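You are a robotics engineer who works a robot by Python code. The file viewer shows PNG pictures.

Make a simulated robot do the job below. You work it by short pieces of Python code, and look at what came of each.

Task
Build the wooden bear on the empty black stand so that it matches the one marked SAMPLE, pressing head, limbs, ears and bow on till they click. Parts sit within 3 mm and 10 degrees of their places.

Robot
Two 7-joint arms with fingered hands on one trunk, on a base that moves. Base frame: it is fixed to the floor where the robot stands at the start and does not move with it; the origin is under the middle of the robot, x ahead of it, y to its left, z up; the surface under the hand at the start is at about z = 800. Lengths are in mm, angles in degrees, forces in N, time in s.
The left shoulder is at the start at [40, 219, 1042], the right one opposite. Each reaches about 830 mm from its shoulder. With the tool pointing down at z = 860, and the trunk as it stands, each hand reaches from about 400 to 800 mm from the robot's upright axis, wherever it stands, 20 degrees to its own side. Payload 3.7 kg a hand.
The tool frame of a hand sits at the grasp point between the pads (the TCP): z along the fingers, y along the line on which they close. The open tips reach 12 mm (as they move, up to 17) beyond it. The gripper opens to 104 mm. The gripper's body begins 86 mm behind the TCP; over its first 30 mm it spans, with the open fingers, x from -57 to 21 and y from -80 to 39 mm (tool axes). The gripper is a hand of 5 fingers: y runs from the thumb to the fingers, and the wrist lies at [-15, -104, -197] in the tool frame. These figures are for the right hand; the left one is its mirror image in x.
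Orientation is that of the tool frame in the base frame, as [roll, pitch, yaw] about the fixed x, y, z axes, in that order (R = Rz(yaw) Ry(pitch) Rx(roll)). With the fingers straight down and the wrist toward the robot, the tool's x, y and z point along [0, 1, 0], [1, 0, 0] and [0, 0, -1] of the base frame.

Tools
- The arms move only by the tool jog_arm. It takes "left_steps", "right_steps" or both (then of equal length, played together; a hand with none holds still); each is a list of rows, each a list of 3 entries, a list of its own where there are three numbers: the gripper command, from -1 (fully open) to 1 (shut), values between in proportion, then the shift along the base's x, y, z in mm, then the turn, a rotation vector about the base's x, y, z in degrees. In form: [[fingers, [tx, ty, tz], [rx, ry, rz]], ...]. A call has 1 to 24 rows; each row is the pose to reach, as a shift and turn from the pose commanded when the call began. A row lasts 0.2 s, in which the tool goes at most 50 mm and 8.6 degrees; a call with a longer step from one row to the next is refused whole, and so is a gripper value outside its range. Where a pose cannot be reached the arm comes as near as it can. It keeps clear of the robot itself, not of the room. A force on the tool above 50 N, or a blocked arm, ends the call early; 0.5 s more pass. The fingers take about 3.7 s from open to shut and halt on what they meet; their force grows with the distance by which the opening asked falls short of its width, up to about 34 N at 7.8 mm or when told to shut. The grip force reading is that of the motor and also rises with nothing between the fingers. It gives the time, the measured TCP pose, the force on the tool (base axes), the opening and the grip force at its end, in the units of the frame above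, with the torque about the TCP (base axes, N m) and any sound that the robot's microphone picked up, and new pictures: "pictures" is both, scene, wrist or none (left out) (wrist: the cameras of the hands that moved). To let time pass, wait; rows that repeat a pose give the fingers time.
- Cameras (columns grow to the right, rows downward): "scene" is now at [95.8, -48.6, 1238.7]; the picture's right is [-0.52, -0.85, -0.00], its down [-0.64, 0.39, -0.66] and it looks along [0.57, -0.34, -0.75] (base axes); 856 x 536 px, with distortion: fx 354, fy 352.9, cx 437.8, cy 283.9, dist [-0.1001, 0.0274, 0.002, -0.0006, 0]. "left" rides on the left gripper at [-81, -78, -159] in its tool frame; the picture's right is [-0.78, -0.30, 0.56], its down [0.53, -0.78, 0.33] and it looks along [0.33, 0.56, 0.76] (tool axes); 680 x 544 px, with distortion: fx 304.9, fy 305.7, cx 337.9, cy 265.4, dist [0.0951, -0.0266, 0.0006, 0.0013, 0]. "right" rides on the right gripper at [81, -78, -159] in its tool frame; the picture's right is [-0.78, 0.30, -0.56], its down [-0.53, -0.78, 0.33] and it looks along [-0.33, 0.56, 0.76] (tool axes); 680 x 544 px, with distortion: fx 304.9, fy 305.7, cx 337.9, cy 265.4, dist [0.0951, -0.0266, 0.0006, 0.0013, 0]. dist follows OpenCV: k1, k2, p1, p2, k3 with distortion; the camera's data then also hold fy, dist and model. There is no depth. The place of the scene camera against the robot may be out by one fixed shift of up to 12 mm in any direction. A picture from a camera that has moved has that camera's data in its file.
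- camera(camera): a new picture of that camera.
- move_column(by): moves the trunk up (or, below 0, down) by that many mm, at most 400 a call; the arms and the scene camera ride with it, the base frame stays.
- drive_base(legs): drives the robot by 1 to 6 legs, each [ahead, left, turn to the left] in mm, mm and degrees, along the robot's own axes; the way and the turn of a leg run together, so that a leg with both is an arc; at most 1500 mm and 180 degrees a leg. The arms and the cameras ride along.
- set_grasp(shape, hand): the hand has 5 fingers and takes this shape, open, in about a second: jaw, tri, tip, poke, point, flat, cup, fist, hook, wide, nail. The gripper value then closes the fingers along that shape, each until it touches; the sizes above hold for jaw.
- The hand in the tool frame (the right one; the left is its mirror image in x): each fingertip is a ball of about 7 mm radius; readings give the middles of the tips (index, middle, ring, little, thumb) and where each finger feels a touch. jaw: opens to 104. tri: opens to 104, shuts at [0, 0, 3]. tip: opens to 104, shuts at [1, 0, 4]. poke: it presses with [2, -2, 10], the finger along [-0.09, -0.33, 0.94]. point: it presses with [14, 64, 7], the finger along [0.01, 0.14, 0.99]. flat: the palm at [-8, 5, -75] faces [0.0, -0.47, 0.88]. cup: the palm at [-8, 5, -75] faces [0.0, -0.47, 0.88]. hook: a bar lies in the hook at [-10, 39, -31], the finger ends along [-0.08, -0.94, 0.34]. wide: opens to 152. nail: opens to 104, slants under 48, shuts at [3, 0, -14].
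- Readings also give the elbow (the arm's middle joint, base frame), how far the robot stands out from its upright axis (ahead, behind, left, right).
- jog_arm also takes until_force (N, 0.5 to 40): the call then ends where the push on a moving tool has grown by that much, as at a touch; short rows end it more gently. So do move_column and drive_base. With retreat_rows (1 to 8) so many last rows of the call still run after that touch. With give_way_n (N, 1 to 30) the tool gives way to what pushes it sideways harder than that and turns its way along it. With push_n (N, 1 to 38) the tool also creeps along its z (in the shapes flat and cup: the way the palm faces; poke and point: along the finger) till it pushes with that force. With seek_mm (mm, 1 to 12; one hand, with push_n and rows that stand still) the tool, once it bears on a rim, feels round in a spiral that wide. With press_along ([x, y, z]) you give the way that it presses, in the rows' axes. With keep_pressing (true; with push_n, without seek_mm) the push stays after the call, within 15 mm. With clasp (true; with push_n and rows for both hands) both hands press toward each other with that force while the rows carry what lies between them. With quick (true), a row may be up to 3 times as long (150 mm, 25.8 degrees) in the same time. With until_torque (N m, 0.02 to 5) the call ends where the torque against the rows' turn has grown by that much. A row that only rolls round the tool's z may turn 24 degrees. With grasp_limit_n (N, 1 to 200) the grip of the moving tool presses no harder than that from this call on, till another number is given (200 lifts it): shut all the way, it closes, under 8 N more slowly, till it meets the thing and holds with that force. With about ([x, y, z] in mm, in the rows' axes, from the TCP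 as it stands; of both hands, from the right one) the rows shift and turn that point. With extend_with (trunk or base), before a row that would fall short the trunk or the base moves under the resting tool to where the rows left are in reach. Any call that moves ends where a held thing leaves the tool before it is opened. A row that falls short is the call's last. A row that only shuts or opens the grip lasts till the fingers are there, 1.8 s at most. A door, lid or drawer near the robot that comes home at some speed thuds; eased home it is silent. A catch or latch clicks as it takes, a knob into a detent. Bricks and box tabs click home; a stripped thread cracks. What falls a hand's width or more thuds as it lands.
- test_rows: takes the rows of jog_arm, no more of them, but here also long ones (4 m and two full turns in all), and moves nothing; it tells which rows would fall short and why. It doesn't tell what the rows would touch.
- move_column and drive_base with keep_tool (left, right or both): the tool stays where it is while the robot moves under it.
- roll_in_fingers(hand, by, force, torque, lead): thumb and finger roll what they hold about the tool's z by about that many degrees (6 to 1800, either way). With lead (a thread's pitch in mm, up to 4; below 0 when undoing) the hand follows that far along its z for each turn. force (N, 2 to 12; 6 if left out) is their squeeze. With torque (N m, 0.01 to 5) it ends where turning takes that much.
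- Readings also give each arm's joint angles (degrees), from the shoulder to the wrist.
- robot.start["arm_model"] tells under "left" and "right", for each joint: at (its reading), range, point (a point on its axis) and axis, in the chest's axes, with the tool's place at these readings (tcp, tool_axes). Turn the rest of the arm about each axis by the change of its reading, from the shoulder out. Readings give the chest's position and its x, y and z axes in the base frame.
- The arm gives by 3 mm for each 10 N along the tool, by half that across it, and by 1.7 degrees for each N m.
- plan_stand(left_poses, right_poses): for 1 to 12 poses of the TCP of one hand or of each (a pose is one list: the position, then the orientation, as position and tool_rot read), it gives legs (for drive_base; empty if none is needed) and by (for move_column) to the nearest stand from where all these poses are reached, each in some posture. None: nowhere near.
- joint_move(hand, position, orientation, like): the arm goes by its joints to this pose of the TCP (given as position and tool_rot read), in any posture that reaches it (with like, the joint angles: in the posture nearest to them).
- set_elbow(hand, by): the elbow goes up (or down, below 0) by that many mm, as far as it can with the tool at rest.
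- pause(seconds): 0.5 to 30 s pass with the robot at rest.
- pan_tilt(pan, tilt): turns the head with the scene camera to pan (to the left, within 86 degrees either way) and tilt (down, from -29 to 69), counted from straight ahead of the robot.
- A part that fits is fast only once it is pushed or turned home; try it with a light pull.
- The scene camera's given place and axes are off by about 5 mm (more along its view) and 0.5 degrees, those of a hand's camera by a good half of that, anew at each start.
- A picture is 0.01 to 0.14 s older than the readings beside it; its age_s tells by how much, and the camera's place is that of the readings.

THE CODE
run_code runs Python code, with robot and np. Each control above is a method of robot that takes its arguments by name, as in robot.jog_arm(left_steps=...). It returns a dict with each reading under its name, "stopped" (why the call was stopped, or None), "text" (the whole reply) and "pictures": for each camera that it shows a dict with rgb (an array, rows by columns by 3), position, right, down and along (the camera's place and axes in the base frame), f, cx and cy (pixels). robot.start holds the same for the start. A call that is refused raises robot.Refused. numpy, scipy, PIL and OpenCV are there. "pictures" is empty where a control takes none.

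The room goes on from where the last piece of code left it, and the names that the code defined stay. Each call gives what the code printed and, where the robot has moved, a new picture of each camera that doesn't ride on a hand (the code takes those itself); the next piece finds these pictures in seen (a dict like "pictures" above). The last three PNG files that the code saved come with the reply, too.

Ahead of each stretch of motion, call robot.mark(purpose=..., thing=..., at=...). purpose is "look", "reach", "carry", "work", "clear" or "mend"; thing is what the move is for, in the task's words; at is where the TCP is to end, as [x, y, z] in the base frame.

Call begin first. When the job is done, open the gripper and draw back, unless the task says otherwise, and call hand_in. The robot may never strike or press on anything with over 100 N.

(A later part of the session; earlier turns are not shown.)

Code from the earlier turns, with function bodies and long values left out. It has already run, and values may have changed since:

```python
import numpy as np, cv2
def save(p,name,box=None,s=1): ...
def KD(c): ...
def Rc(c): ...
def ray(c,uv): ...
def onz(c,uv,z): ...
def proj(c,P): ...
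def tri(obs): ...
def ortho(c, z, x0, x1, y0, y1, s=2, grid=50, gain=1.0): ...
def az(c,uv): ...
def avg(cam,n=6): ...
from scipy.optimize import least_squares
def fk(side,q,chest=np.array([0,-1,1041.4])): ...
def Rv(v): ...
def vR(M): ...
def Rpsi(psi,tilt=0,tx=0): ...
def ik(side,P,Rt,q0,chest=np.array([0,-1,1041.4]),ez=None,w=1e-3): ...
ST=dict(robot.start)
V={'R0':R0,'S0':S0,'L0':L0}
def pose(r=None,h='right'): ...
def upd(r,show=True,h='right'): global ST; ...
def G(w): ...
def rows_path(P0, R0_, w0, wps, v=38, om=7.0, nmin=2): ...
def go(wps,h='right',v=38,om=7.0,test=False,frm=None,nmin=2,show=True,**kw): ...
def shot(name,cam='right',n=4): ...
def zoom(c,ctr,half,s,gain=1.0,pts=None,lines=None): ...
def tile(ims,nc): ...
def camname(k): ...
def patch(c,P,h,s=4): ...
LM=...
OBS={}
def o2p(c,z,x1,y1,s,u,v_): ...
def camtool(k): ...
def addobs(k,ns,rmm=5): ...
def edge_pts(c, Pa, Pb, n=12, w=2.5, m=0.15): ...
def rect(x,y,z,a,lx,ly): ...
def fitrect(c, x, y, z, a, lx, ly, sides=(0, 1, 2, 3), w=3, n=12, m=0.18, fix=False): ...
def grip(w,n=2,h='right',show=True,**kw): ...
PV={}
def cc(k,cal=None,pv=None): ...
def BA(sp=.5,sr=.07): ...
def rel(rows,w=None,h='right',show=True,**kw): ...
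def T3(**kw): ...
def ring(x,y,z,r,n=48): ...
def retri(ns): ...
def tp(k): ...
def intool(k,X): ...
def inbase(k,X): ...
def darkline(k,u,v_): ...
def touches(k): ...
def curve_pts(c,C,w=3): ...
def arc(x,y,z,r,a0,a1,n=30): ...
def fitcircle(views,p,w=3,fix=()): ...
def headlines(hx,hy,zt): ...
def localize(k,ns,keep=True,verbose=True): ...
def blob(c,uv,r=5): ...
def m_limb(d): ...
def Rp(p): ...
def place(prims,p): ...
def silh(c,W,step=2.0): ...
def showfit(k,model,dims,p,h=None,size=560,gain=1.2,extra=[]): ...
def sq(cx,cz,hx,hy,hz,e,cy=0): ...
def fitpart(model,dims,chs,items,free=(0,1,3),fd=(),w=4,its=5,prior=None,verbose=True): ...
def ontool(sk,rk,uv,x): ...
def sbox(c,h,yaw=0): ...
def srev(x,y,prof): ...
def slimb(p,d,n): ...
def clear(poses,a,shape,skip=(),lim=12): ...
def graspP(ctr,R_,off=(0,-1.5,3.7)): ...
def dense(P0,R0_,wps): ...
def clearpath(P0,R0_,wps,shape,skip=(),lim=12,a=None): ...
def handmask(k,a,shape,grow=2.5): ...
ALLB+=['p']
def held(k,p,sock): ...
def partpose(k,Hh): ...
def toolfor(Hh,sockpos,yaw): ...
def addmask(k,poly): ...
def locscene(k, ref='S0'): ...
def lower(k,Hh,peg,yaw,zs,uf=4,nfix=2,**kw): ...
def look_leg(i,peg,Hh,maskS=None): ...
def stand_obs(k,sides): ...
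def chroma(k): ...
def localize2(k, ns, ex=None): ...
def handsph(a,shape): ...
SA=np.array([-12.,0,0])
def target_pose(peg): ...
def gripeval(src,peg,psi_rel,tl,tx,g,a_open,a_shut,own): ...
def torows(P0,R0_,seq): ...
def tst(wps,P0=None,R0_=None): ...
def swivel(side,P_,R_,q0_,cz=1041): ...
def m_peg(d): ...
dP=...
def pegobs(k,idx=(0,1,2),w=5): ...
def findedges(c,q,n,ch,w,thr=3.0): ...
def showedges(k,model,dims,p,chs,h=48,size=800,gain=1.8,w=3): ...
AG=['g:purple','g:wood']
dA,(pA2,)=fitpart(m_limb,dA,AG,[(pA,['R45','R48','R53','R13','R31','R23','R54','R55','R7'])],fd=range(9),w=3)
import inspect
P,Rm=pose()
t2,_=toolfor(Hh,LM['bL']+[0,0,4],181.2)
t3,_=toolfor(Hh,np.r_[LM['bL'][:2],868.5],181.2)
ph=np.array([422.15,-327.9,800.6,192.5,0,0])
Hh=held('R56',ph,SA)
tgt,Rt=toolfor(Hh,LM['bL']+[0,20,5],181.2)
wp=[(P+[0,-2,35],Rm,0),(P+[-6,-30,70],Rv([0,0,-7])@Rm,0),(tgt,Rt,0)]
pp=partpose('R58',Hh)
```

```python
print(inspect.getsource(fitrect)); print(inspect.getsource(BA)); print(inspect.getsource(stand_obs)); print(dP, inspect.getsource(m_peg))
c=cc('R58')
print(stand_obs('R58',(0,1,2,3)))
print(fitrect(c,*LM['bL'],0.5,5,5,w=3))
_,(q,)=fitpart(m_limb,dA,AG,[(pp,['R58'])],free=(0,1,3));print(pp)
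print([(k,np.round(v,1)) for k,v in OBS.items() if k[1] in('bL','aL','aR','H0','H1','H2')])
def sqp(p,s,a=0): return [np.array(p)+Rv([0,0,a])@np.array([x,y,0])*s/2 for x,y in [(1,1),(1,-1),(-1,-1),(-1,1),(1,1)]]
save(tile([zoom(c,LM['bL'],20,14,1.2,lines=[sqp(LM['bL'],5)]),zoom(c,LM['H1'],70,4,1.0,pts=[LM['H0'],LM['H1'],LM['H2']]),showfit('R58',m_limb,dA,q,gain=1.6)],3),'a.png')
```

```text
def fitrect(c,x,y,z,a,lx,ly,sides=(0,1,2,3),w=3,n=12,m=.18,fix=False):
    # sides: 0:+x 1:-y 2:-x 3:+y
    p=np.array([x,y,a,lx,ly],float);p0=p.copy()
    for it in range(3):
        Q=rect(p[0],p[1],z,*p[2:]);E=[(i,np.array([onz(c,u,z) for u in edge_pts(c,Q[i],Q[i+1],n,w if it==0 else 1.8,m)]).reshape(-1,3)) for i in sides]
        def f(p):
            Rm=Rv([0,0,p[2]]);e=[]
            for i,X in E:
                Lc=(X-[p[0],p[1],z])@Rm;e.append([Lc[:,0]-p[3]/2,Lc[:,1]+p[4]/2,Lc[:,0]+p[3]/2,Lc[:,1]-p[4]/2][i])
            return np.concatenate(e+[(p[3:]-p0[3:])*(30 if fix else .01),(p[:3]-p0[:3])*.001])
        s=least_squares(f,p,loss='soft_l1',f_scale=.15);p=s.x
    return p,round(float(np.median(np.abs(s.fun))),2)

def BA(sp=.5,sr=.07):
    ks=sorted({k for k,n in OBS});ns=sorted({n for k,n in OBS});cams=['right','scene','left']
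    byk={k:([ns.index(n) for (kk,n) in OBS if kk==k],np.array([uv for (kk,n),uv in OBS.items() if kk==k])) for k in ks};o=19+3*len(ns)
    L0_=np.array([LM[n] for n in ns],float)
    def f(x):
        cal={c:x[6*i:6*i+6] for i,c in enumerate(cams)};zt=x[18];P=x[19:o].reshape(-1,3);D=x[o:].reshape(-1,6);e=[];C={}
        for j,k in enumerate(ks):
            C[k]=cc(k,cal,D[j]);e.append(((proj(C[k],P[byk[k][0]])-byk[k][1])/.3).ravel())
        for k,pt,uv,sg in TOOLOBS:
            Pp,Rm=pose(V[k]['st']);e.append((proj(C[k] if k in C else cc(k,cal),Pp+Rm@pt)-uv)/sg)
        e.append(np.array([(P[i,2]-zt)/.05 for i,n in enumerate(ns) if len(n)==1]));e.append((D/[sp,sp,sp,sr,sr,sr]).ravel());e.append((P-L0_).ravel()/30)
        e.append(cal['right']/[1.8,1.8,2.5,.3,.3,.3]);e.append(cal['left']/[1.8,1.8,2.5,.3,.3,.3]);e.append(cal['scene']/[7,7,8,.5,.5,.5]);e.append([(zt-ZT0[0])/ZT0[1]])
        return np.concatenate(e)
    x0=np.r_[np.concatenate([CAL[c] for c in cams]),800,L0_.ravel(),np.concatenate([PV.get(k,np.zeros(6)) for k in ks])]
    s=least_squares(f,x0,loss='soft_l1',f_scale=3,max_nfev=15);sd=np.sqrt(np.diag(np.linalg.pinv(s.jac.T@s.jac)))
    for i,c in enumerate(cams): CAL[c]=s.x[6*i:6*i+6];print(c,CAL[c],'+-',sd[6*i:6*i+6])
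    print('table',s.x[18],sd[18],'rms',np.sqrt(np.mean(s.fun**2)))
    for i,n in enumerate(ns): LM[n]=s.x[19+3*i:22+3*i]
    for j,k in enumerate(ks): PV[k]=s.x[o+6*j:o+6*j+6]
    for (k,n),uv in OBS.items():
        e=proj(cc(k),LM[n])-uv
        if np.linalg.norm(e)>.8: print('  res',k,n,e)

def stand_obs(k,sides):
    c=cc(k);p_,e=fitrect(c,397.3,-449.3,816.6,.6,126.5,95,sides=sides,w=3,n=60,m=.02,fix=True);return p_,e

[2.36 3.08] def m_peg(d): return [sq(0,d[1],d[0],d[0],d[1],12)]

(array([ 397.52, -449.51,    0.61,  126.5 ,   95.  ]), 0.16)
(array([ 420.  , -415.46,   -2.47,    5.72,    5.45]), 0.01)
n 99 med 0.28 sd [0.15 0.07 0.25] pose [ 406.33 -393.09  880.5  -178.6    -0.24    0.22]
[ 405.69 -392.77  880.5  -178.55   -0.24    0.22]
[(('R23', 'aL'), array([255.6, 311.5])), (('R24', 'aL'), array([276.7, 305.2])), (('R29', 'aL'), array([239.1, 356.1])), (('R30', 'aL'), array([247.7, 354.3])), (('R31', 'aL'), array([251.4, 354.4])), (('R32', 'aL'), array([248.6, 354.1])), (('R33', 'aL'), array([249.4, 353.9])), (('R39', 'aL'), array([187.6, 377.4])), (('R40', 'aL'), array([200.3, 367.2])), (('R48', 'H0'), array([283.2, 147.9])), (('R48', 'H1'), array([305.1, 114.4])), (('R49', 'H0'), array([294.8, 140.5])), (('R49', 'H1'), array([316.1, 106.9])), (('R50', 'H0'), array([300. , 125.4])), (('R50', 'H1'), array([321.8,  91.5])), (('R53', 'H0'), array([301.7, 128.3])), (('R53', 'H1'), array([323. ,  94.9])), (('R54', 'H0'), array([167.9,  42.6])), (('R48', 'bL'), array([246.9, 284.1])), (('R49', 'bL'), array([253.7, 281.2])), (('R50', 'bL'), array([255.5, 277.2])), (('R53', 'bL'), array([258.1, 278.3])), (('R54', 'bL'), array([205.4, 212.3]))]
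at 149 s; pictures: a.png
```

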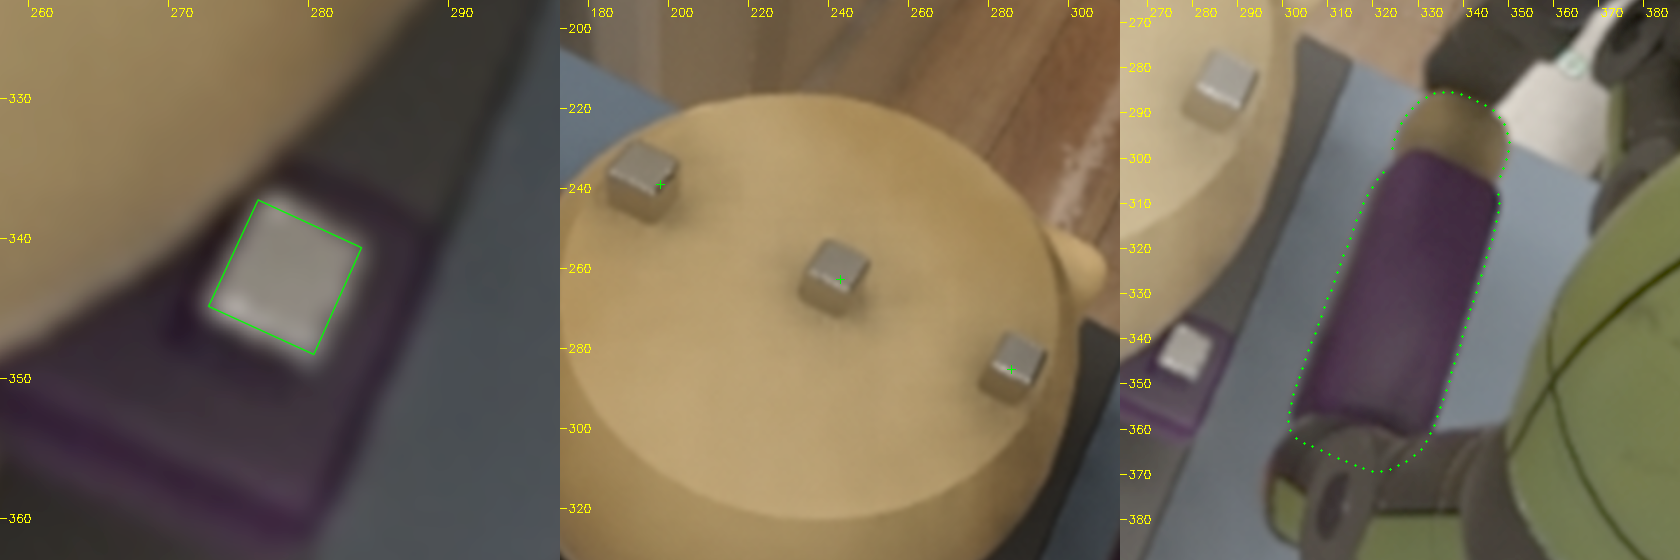

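```python
for i,y in enumerate((-429.5,-449,-468.6)):
    vs=['R58']+[k for (k,n) in OBS if n=='H%d'%i and k!='R58']
    print(vs)
    d_,(q_,)=fitpart(m_peg,[2.3,3.0],['metal'],[([420.3,y,946.5,.5,0,0],vs)],free=(0,1,2) if i<2 else (0,1),fd=(0,1))
p0=q.copy();p0[:2]=[406.15,-393.05];Hh=held('R58',p0,SA)
P,Rm=pose();Pt,Rtt=tp('R58')
t2,Rt=toolfor(Hh,np.r_[420.03,-415.5,879.5],181.2);print(t2-Pt,vR(Rt@Rtt.T))
go([(P+t2-Pt,Rt@Rtt.T@Rm,0),(P+t2-Pt-[0,0,14],Rt@Rtt.T@Rm,0)],test=True);
```

```text
['R58', 'R48', 'R49', 'R50', 'R53', 'R54']
n 388 med 0.19 sd [0.02 0.03 0.04] dims [2.27 3.19]
pose [ 420.58 -429.48  947.48    0.5     0.      0.  ]
['R58', 'R48', 'R49', 'R50', 'R53']
n 307 med 0.15 sd [0.02 0.05 0.05] dims [2.45 3.06]
pose [ 420.3  -449.09  947.69    0.5     0.      0.  ]
['R58']
n 55 med 0.14 sd [0.11 0.08] dims [2.41 3.38]
pose [ 419.56 -468.73  946.5     0.5     0.      0.  ]
[  1.83 -22.72  -1.04] [ 0.23 -0.24 -0.2 ]
2 rows; every row is in reach
right fingertips at the last pose, as now bent (base frame): [[373.0, -421.0, 875.0], [404.0, -397.0, 934.0], [404.0, -380.0, 938.0], [405.0, -367.0, 940.0], [434.0, -419.0, 876.0]]
at 149 s; pictures: scene
```

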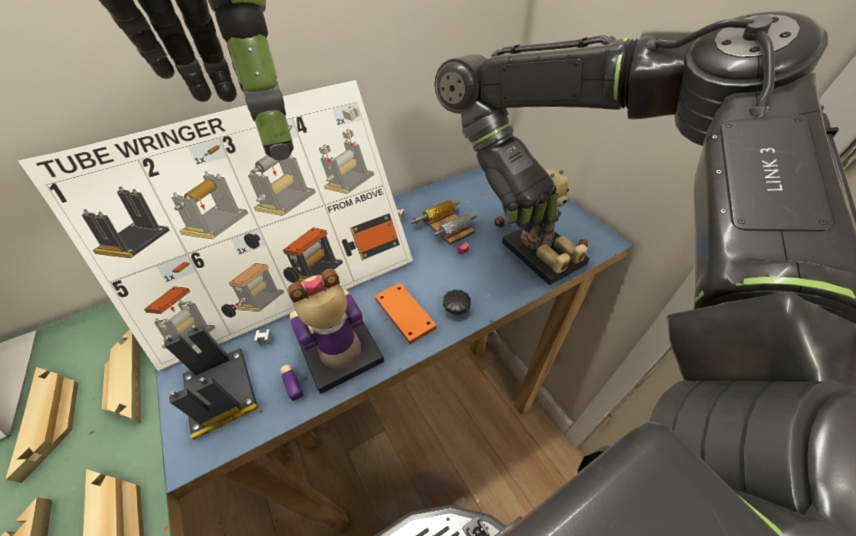

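```python
for i,y in enumerate((-429.5,-449,-468.6)):
    _,(q_,)=fitpart(m_peg,dP,['metal'],[([420.3,y,947.68,.5,0,0],['R58'])],free=(0,1));LM['H%d'%i]=q_[:3]+[0,0,dP[1]];OBS[('R58','H%d'%i)]=proj(cc('R58'),LM['H%d'%i])
def locH(k,idx=(0,1,2),ns=None):
    localize(k,ns or ALLB,verbose=False)
    for it in range(2):
        pegobs(k,idx,w=5 if it==0 else 3)
        ob={n:uv for (kk,n),uv in OBS.items() if kk==k}
        def f(d):
            c=cc(k,pv=d);return np.concatenate([(proj(c,LM[n])-uv)/(.2 if n[0]=='H' else .35) for n,uv in ob.items()]+[d/[.6,.6,.6,.05,.05,.05]])
        PV[k]=least_squares(f,np.zeros(6),loss='soft_l1',f_scale=2).x
    print(k,'pv',PV[k],{n:(proj(cc(k),LM[n])-uv).round(1).tolist() for n,uv in ob.items()})
d=t2-Pt;rv=vR(Rt@Rtt.T)
r=rel([list(d*f)+list(rv*f) for f in (.2,.4,.6,.8,.93,1)],until_force=3)
shot('R59');locH('R59');pp=partpose('R59',Hh);Pt,Rtt=tp('R59');print(pp,Pt+Rtt@Hh['s'])
save(tile([showfit('R59',m_limb,dA,pp,size=544),V['R59']['rgb']],2),'a.png')
```

```text
n 45 med 0.22 sd [0.07 0.07] pose [ 420.72 -429.49  947.68    0.5     0.      0.  ]
n 46 med 0.26 sd [0.08 0.06] pose [ 420.38 -449.11  947.68    0.5     0.      0.  ]
n 51 med 0.21 sd [0.07 0.06] pose [ 420.09 -468.45  947.68    0.5     0.      0.  ]
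t: 150.6
right_position: [400.8, -417.8, 892.4]
right_tool_rot: [-179.9, -12.6, -89.2]
right_wrist_force: [-0.1, 0.2, -0.2]
right_wrist_torque: [-0.02, -0.01, -0.01]
right_finger_gap: 45.3
right_gripper_force: 15.3
right_shape: tip
right_fingertips: [[0.6, 27.7, 4.8], [-9.1, -3.3, -57.5], [-25.9, -4.4, -66.7], [-36.7, -5.2, -70.5], [0.0, -32.9, 3.3]]
right_touch: [[0.1, 23.7, 3.9], -, -, -, [-0.1, -27.9, 3.0]]
right_joint angles: [121.6, 49.9, -131.9, 82.4, 116.1, -115.5, -153.5]
right_elbow: [230.7, -449.3, 1144.4]
right joints allow a turn about the tool's z of: [310.0, -20.0]
stands out: [565.0, 408.0, 293.0, 529.0]
chest position: [0.4, -2.8, 1040.8]
--
R59 pv [-0.01  1.27 -0.06 -0.    0.02  0.03] {'d': [0.1, 0.1], 'f': [-0.1, -0.4], 'n': [0.1, 0.1], 'H0': [0.3, 2.2], 'H1': [-0.7, -0.6], 'H2': [0.1, -0.0]}
[ 408.67 -417.33  879.49 -178.86    0.1    -0.2 ] [ 420.67 -417.09  879.51]
at 151 s; pictures: scene, a.png
```

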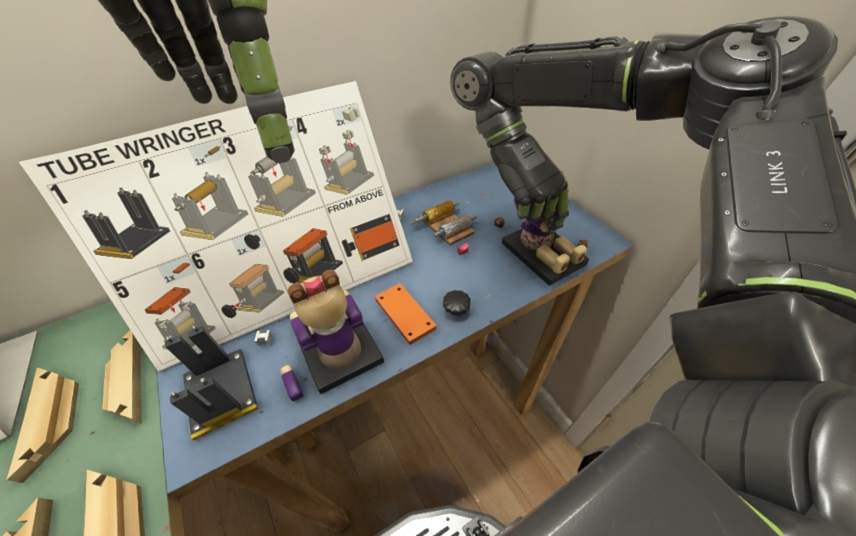

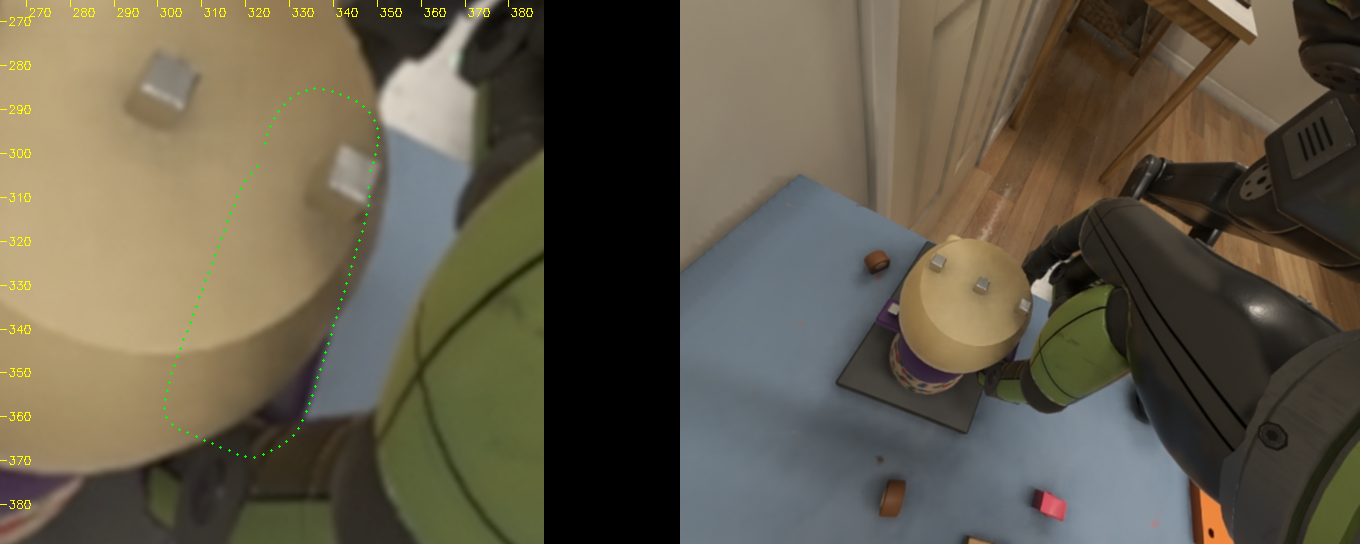

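```python
locH('R59',(1,2));OBS.pop(('R59','H0'),None);locH('R59',(1,2))
print(stand_obs('R59',(0,1,3)),stand_obs('R58',(0,1,3)))
Pt,Rtt=tp('R59');print(Pt+Rtt@Hh['s'])
pegL=np.array([420.03,-415.5,876.2])
r=lower('R59',Hh,pegL,181.0,[879,878.4,878.0],uf=3)
shot('R60');locH('R60',(1,2));print(stand_obs('R60',(0,1,3)));pp=partpose('R60',Hh);Pt,Rtt=tp('R60');print(pp,Pt+Rtt@Hh['s'])
c=cc('R60');aR=np.array([420.6,-483.0,876.2])
save(tile([zoom(c,aR,20,14,1.2,lines=[sqp(aR,5)]),zoom(c,LM['H1'],70,4,1.0,lines=[sqp(LM['H%d'%i]+[0,0,3.08],4.7) for i in range(3)])],2),'a.png')
```

```text
R59 pv [-0.03  1.27 -0.05 -0.    0.02  0.02] {'H0': [0.3, 2.3], 'H1': [-0.7, -0.6], 'H2': [0.1, -0.0], 'd': [0.1, 0.1], 'f': [-0.1, -0.4], 'n': [0.1, 0.1]}
R59 pv [-0.33  1.06 -0.32  0.03 -0.02  0.03] {'H1': [-0.3, -0.3], 'H2': [0.4, 0.2], 'd': [0.1, 0.3], 'f': [0.1, -0.2], 'n': [-0.1, 0.1]}
(array([ 397.43, -449.69,    0.4 ,  126.5 ,   95.  ]), 0.16) (array([ 397.6 , -449.51,    0.57,  126.5 ,   95.  ]), 0.1)
[ 420.5  -417.19  879.23]
shift [-0.47  1.69] turn [-0.24  0.14 -0.14]
t: 151.6
right_position: [400.6, -416.6, 890.6]
right_tool_rot: [180.0, -12.8, -89.5]
right_wrist_force: [-0.4, 0.2, 0.0]
right_wrist_torque: [-0.03, 0.0, 0.02]
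right_finger_gap: 45.3
right_gripper_force: 15.3
right_shape: tip
right_fingertips: [[0.6, 27.7, 4.8], [-9.1, -3.3, -57.5], [-25.9, -4.4, -66.7], [-36.7, -5.2, -70.5], [0.0, -32.9, 3.3]]
right_touch: [[0.2, 24.0, 3.4], -, -, -, [1.1, -27.5, 2.7]]
right_joint angles: [121.3, 49.7, -131.8, 82.7, 116.5, -115.5, -152.5]
right_elbow: [231.6, -450.8, 1140.4]
right joints allow a turn about the tool's z of: [310.0, -20.0]
stands out: [565.0, 408.0, 293.0, 529.0]
chest position: [0.5, -2.7, 1040.8]
--
R60 pv [-0.17  0.21 -1.14 -0.   -0.01  0.02] {'d': [-0.1, 0.3], 'f': [0.1, -0.2], 'n': [-0.1, -0.1], 'H1': [-0.4, -0.4], 'H2': [0.4, 0.4]}
(array([ 397.68, -449.69,    0.56,  126.5 ,   95.  ]), 0.18)
[ 407.52 -414.98  877.76 -179.18   -0.04    0.06] [ 419.52 -414.81  877.76]
at 152 s; pictures: scene, a.png
```

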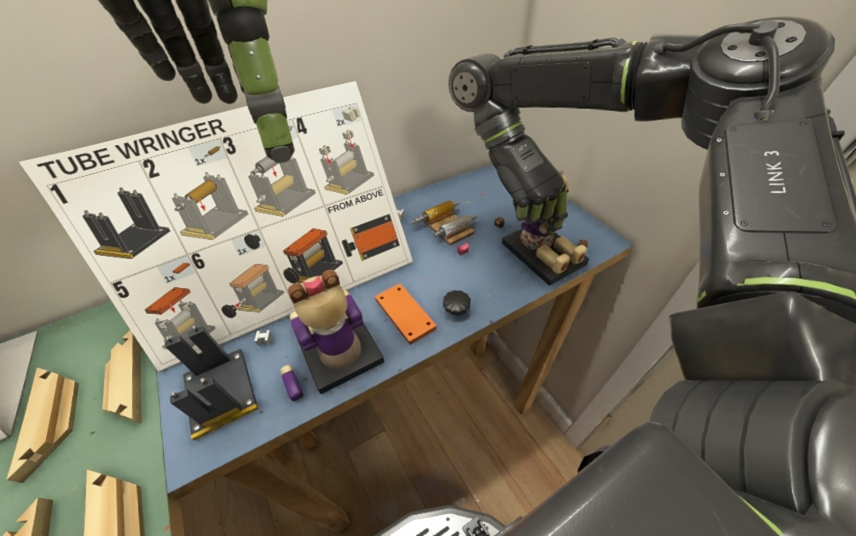

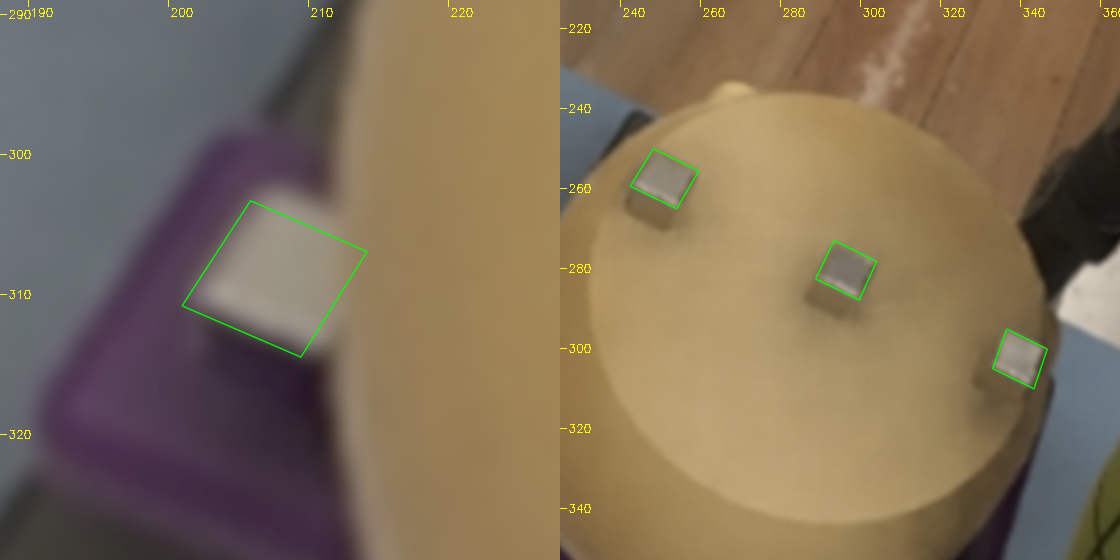

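```python
LM['aR']=np.array([420.3,-482.65,876.2])
robot.mark(purpose='work',thing='left arm of the bear',at=toolfor(Hh,np.r_[pegL[:2],868.5],181)[0].round().tolist())
dx,dy=.4,-.55
r=rel([[dx,dy,-.3],[dx,dy,-.8],[dx,dy,-2],[dx,dy,-3.5],[dx,dy,-5],[dx,dy,-6.5],[dx,dy,-8],[dx,dy,-9.5],[dx,dy,-11]],until_force=4)
shot('R61');locH('R61',(1,2));pp=partpose('R61',Hh);Pt,Rtt=tp('R61');print(pp,Pt+Rtt@Hh['s'])
save(tile([showfit('R61',m_limb,dA,pp,size=544),V['R61']['rgb']],2),'a.png')
```

```text
t: 153.8
right_position: [401.5, -417.8, 882.3]
right_tool_rot: [-179.9, -12.8, -89.5]
right_wrist_force: [-0.4, -0.5, 2.1]
right_wrist_torque: [-0.02, -0.02, 0.01]
right_finger_gap: 45.3
right_gripper_force: 15.1
right_shape: tip
right_fingertips: [[-0.1, 27.7, 3.8], [-9.1, -3.3, -57.5], [-25.9, -4.4, -66.7], [-36.7, -5.2, -70.5], [0.8, -33.2, 3.0]]
right_touch: [[1.6, 23.9, 4.2], -, -, -, [1.3, -28.4, 2.2]]
right_joint angles: [119.9, 49.7, -131.6, 82.4, 115.8, -114.4, -152.8]
right_elbow: [234.8, -452.1, 1137.9]
right joints allow a turn about the tool's z of: [310.0, -20.0]
stands out: [567.0, 408.0, 294.0, 528.0]
chest position: [0.2, -2.4, 1040.8]
heard: snap
--
R61 pv [-0.16 -0.8  -0.26  0.   -0.01 -0.  ] {'d': [-0.1, 0.2], 'f': [0.2, 0.0], 'n': [-0.1, -0.3], 'H1': [-0.5, -0.3], 'H2': [0.4, 0.3]}
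[ 409.13 -415.57  868.1  -179.12    0.1     0.04] [ 421.13 -415.39  868.12]
at 154 s; pictures: scene, a.png
```

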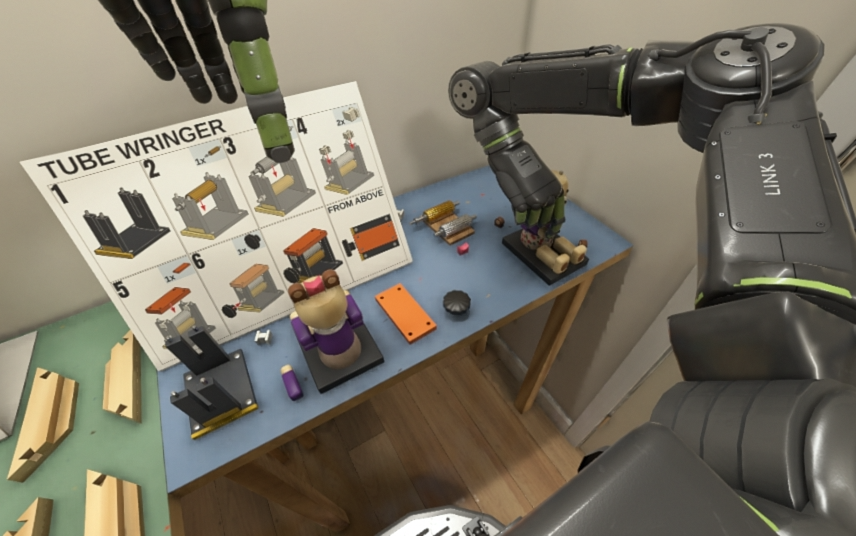

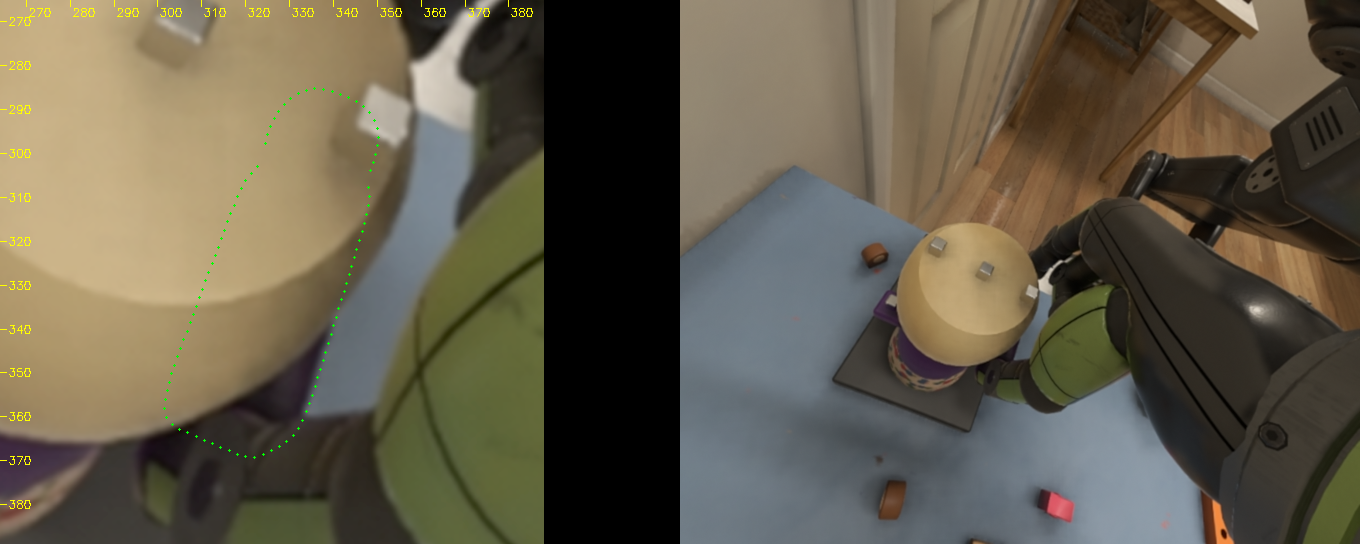

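```python
r=rel([[0,0,-1],[0,0,-2],[0,0,-2.6],[0,0,-2.6]],show=False);print(r['right_position'],r['right_wrist_force'],r.get('heard'))
r=rel([[0,0,1.5],[0,0,3],[0,0,4.2],[0,0,5],[0,0,5]]);
shot('R62');locH('R62',(1,2));pp=partpose('R62',Hh);print(pp)
save(tile([showfit('R62',m_limb,dA,pp,size=544),V['R62']['rgb']],2),'a.png')
```

```text
[401.6, -417.8, 880.0] [-0.2, 0.8, 5.9] None
t: 155.8
right_position: [401.7, -417.9, 882.8]
right_tool_rot: [180.0, -12.8, -89.4]
right_wrist_force: [-0.8, -0.6, 0.2]
right_wrist_torque: [0.0, 0.0, 0.0]
right_finger_gap: 45.2
right_gripper_force: 15.6
right_shape: tip
right_fingertips: [[0.1, 28.2, 4.3], [-9.1, -3.3, -57.5], [-25.9, -4.4, -66.7], [-36.7, -5.2, -70.5], [0.8, -33.2, 3.0]]
right_touch: [[-0.5, 24.1, 4.0], -, -, -, [0.5, -27.6, 3.2]]
right_joint angles: [119.9, 49.8, -131.5, 82.5, 115.8, -114.5, -152.7]
right_elbow: [237.5, -453.5, 1138.4]
right joints allow a turn about the tool's z of: [310.0, -20.0]
stands out: [567.0, 408.0, 293.0, 529.0]
chest position: [1.7, -0.8, 1040.3]
--
R62 pv [-0.42  0.97  0.26  0.02 -0.02 -0.01] {'d': [-0.1, 0.3], 'f': [0.2, -0.0], 'n': [-0.1, -0.2], 'H1': [-0.4, -0.3], 'H2': [0.5, 0.3]}
[ 408.64 -416.02  867.96 -179.12   -0.      0.01]
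at 156 s; pictures: scene, a.png
```

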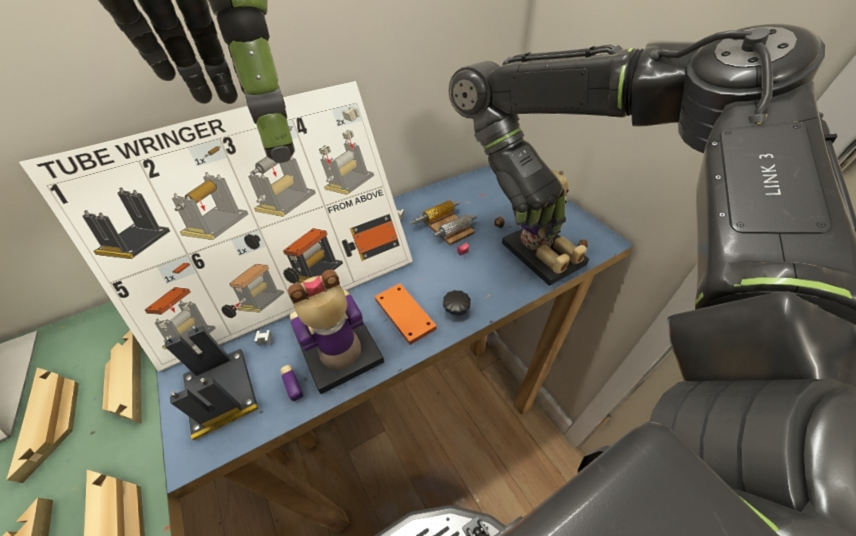

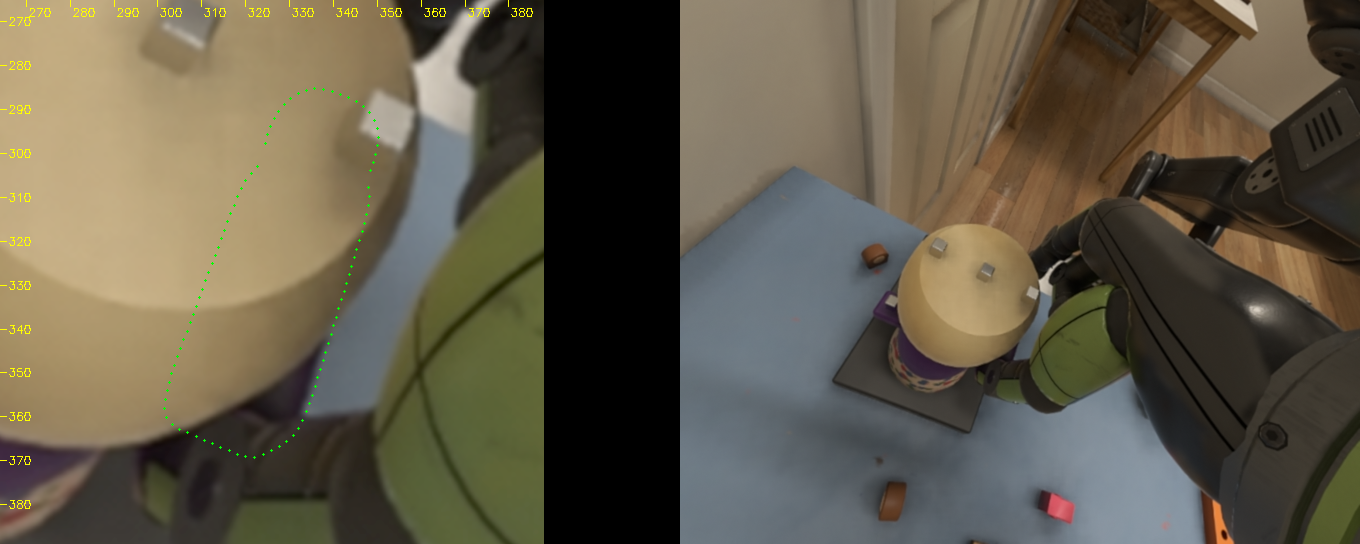

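```python
r=rel([[0,0,1.2],[0,0,2.2],[0,0,2.6],[0,0,2.6]]);
shot('R63');locH('R63',(1,2));pp=partpose('R63',Hh);print(pp)
save(tile([showfit('R63',m_limb,dA,pp,size=544),V['R63']['rgb']],2),'a.png')
```

```text
t: 156.7
right_position: [401.5, -417.7, 884.9]
right_tool_rot: [180.0, -12.8, -89.4]
right_wrist_force: [0.4, -0.8, -0.8]
right_wrist_torque: [-0.06, 0.05, 0.0]
right_finger_gap: 45.1
right_gripper_force: 15.2
right_shape: tip
right_fingertips: [[0.1, 28.2, 4.3], [-9.1, -3.3, -57.5], [-25.9, -4.4, -66.7], [-36.7, -5.2, -70.5], [0.8, -33.2, 3.0]]
right_touch: [[0.8, 24.2, 4.0], -, -, -, [1.1, -27.4, 2.9]]
right_joint angles: [120.2, 49.8, -131.3, 82.5, 115.9, -115.0, -152.6]
right_elbow: [230.6, -450.7, 1137.5]
right joints allow a turn about the tool's z of: [310.0, -20.0]
stands out: [567.0, 408.0, 293.0, 529.0]
chest position: [1.9, -1.1, 1040.3]
--
R63 pv [-0.18 -0.13 -1.2  -0.   -0.02  0.  ] {'d': [-0.2, 0.2], 'f': [0.0, -0.1], 'n': [0.1, -0.1], 'H1': [-0.3, -0.3], 'H2': [0.3, 0.3]}
[ 408.75 -415.82  871.07 -179.11   -0.07    0.04]
at 157 s; pictures: scene, a.png
```

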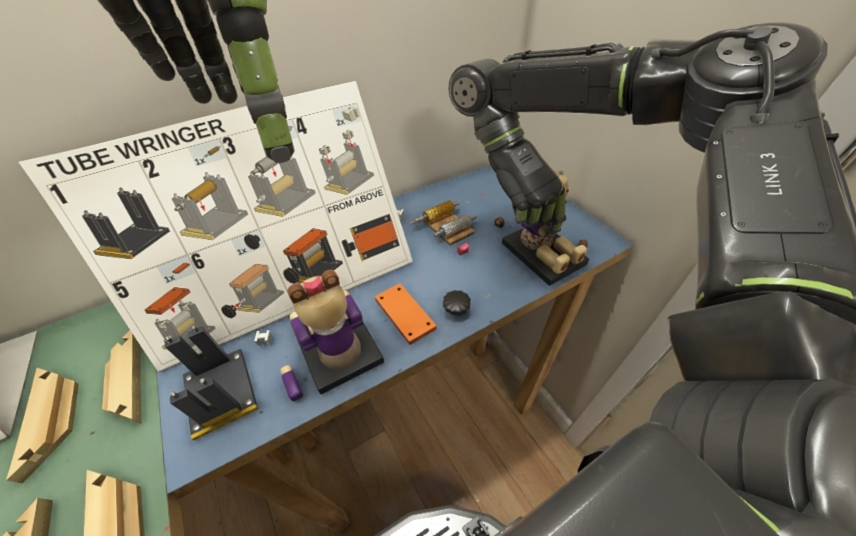

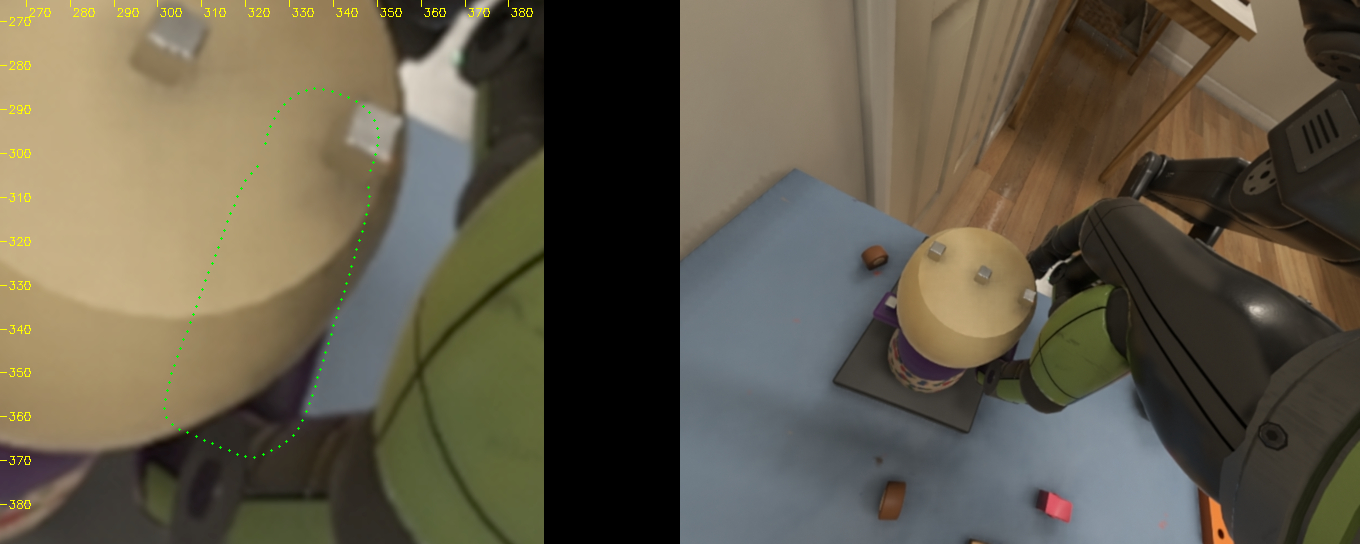

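```python
ims=[]
for k in ('R60','R61','R62','R63'):
    c=cc(k);ims.append(zoom(c,LM['aR'],22,9,1.2,lines=[sqp(LM['aR'],5)]));print(k,stand_obs(k,(0,1,3)))
for k in ('R60','R61','R62','R63'):
    c=cc(k);ims.append(zoom(c,[448,-455,845],50,4,1.3,lines=[arc(420.3,-449,845,30,-100,60)]))
for k in ('R60','R61','R62','R63'):
    c=cc(k);ims.append(zoom(c,[322,360],25,8,1.8))
save(tile(ims,4),'a.png')
shot('S63','scene',n=6);save(zoom(V['S63'],[545,220],60,8,1.3),'b.png')
shot('L63','left',n=2);save(V['L63'],'c.png')
```

```text
R60 (array([ 397.68, -449.69,    0.56,  126.5 ,   95.  ]), 0.18)
R61 (array([ 397.88, -449.87,    0.8 ,  126.5 ,   95.  ]), 0.22)
R62 (array([ 397.86, -449.72,    0.59,  126.5 ,   95.  ]), 0.15)
R63 (array([ 397.87, -449.65,    0.59,  126.5 ,   95.  ]), 0.15)
at 157 s; pictures: a.png, b.png, c.png
```

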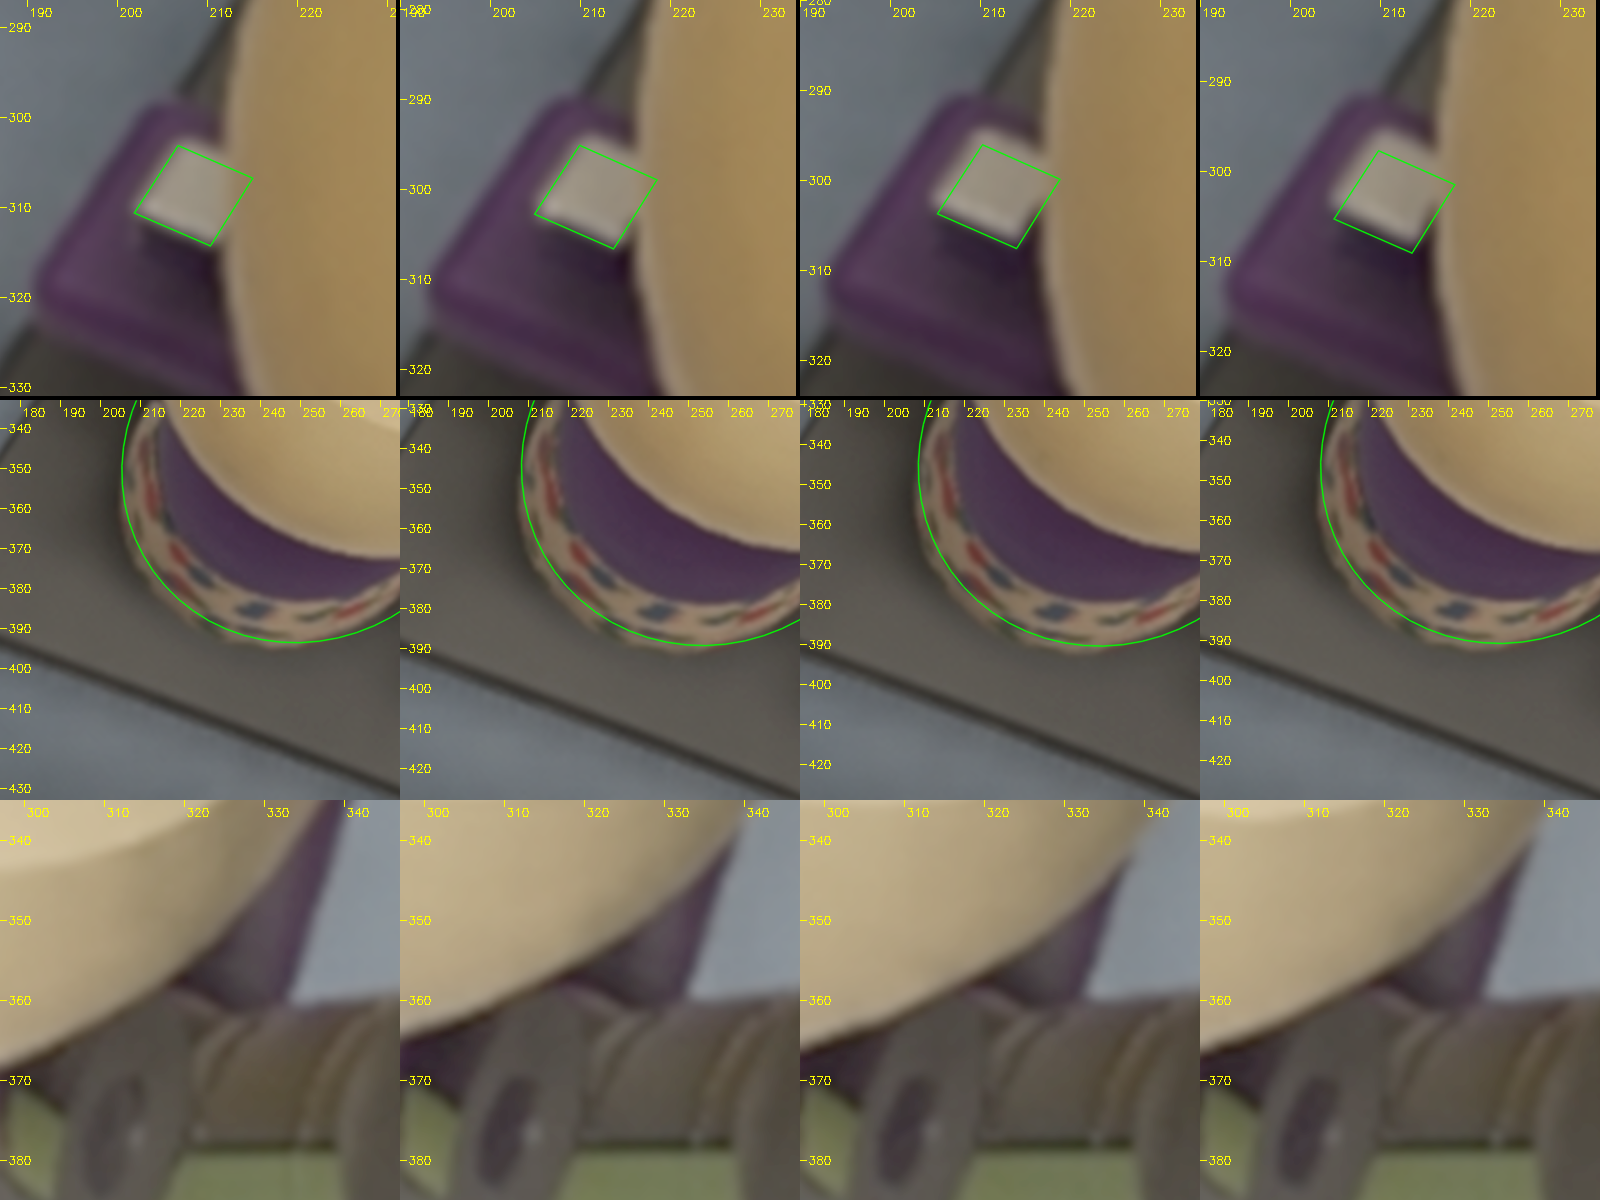

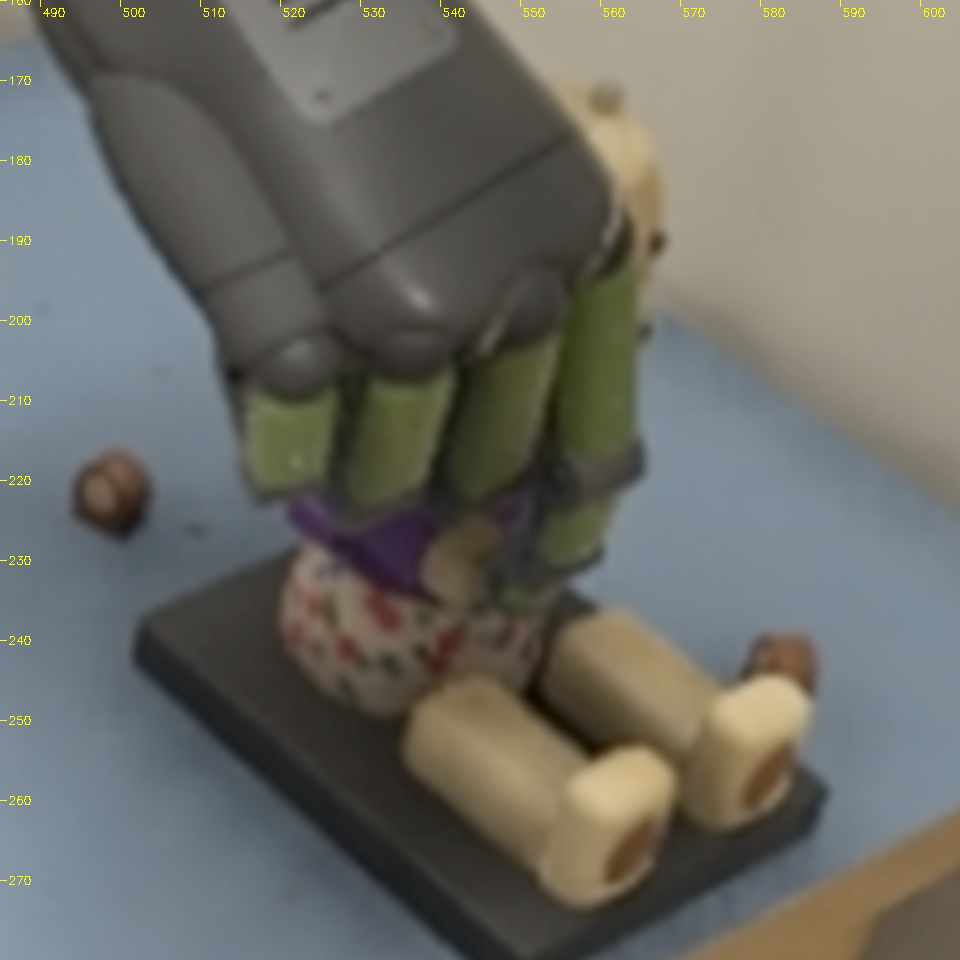

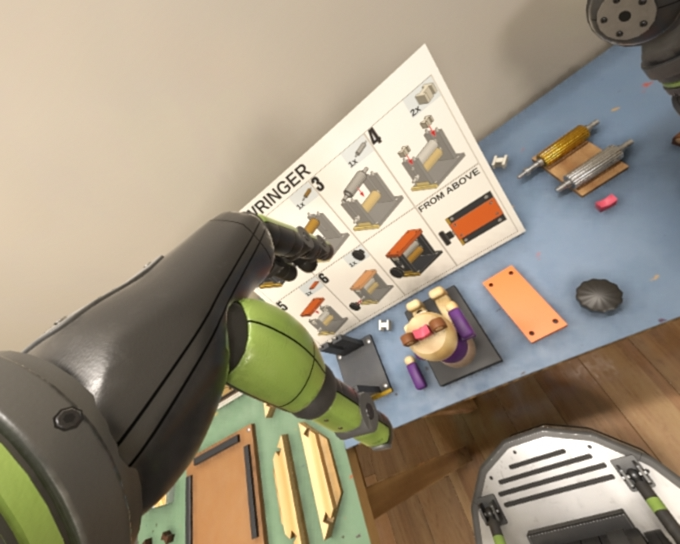

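```python
r=rel([[0,0,.7],[0,0,1.4],[0,0,2.1],[0,0,2.1],[0,0,2.1]],until_force=2.2);
shot('R64');locH('R64',(1,2));pp=partpose('R64',Hh);print(pp)
ims=[]
for k in ('R60','R62','R63','R64'):
    c=cc(k);ims.append(zoom(c,LM['aR'],22,9,1.2,lines=[sqp(LM['aR'],5),sqp(LM['aR']+[0,0,4],5)]));print(k,stand_obs(k,(0,1,3)))
for k in ('R60','R62','R63','R64'):
    c=cc(k);ims.append(zoom(c,[448,-455,845],50,4,1.3,lines=[arc(420.3,-449,845,30,-100,60)]))
save(tile(ims,4),'a.png')
```

```text
t: 158.1
right_position: [401.3, -417.5, 885.0]
right_tool_rot: [180.0, -12.8, -89.4]
right_wrist_force: [0.7, -1.9, -0.9]
right_wrist_torque: [-0.01, 0.0, 0.0]
right_finger_gap: 45.5
right_gripper_force: 15.0
right_shape: tip
right_fingertips: [[0.4, 27.7, 5.0], [-9.1, -3.3, -57.5], [-25.9, -4.4, -66.7], [-36.7, -5.2, -70.5], [0.8, -33.2, 3.0]]
right_touch: [[0.8, 24.0, 4.7], -, -, -, [0.8, -28.1, 3.6]]
right_joint angles: [120.1, 49.9, -131.1, 82.6, 115.8, -115.0, -152.5]
right_elbow: [230.6, -450.7, 1137.5]
right joints allow a turn about the tool's z of: [310.0, -20.0]
stands out: [567.0, 408.0, 293.0, 530.0]
chest position: [1.9, -1.1, 1040.3]
stopped in row 4 (right hand): the force on the tool changed by as much as was asked; the commanded pose now lies on the row's line, as far along as the tool got
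--
STOPPED stopped in row 4 (right hand): the force on the tool changed by as much as was asked; the commanded pose now lies on the row's line, as far along as the tool got
R64 pv [-0.16  1.17 -0.79 -0.17 -0.02  0.  ] {'d': [-0.9, -0.1], 'f': [-0.0, -0.2], 'n': [-0.4, -0.1], 'H1': [-0.2, -0.0], 'H2': [0.9, 0.1]}
[ 408.56 -414.93  871.44 -179.11   -0.08    0.23]
R60 (array([ 397.68, -449.69,    0.56,  126.5 ,   95.  ]), 0.18)
R62 (array([ 397.86, -449.72,    0.59,  126.5 ,   95.  ]), 0.15)
R63 (array([ 397.87, -449.65,    0.59,  126.5 ,   95.  ]), 0.15)
R64 (array([ 397.84, -449.41,    0.85,  126.5 ,   95.  ]), 0.2)
at 158 s; pictures: scene, a.png
```

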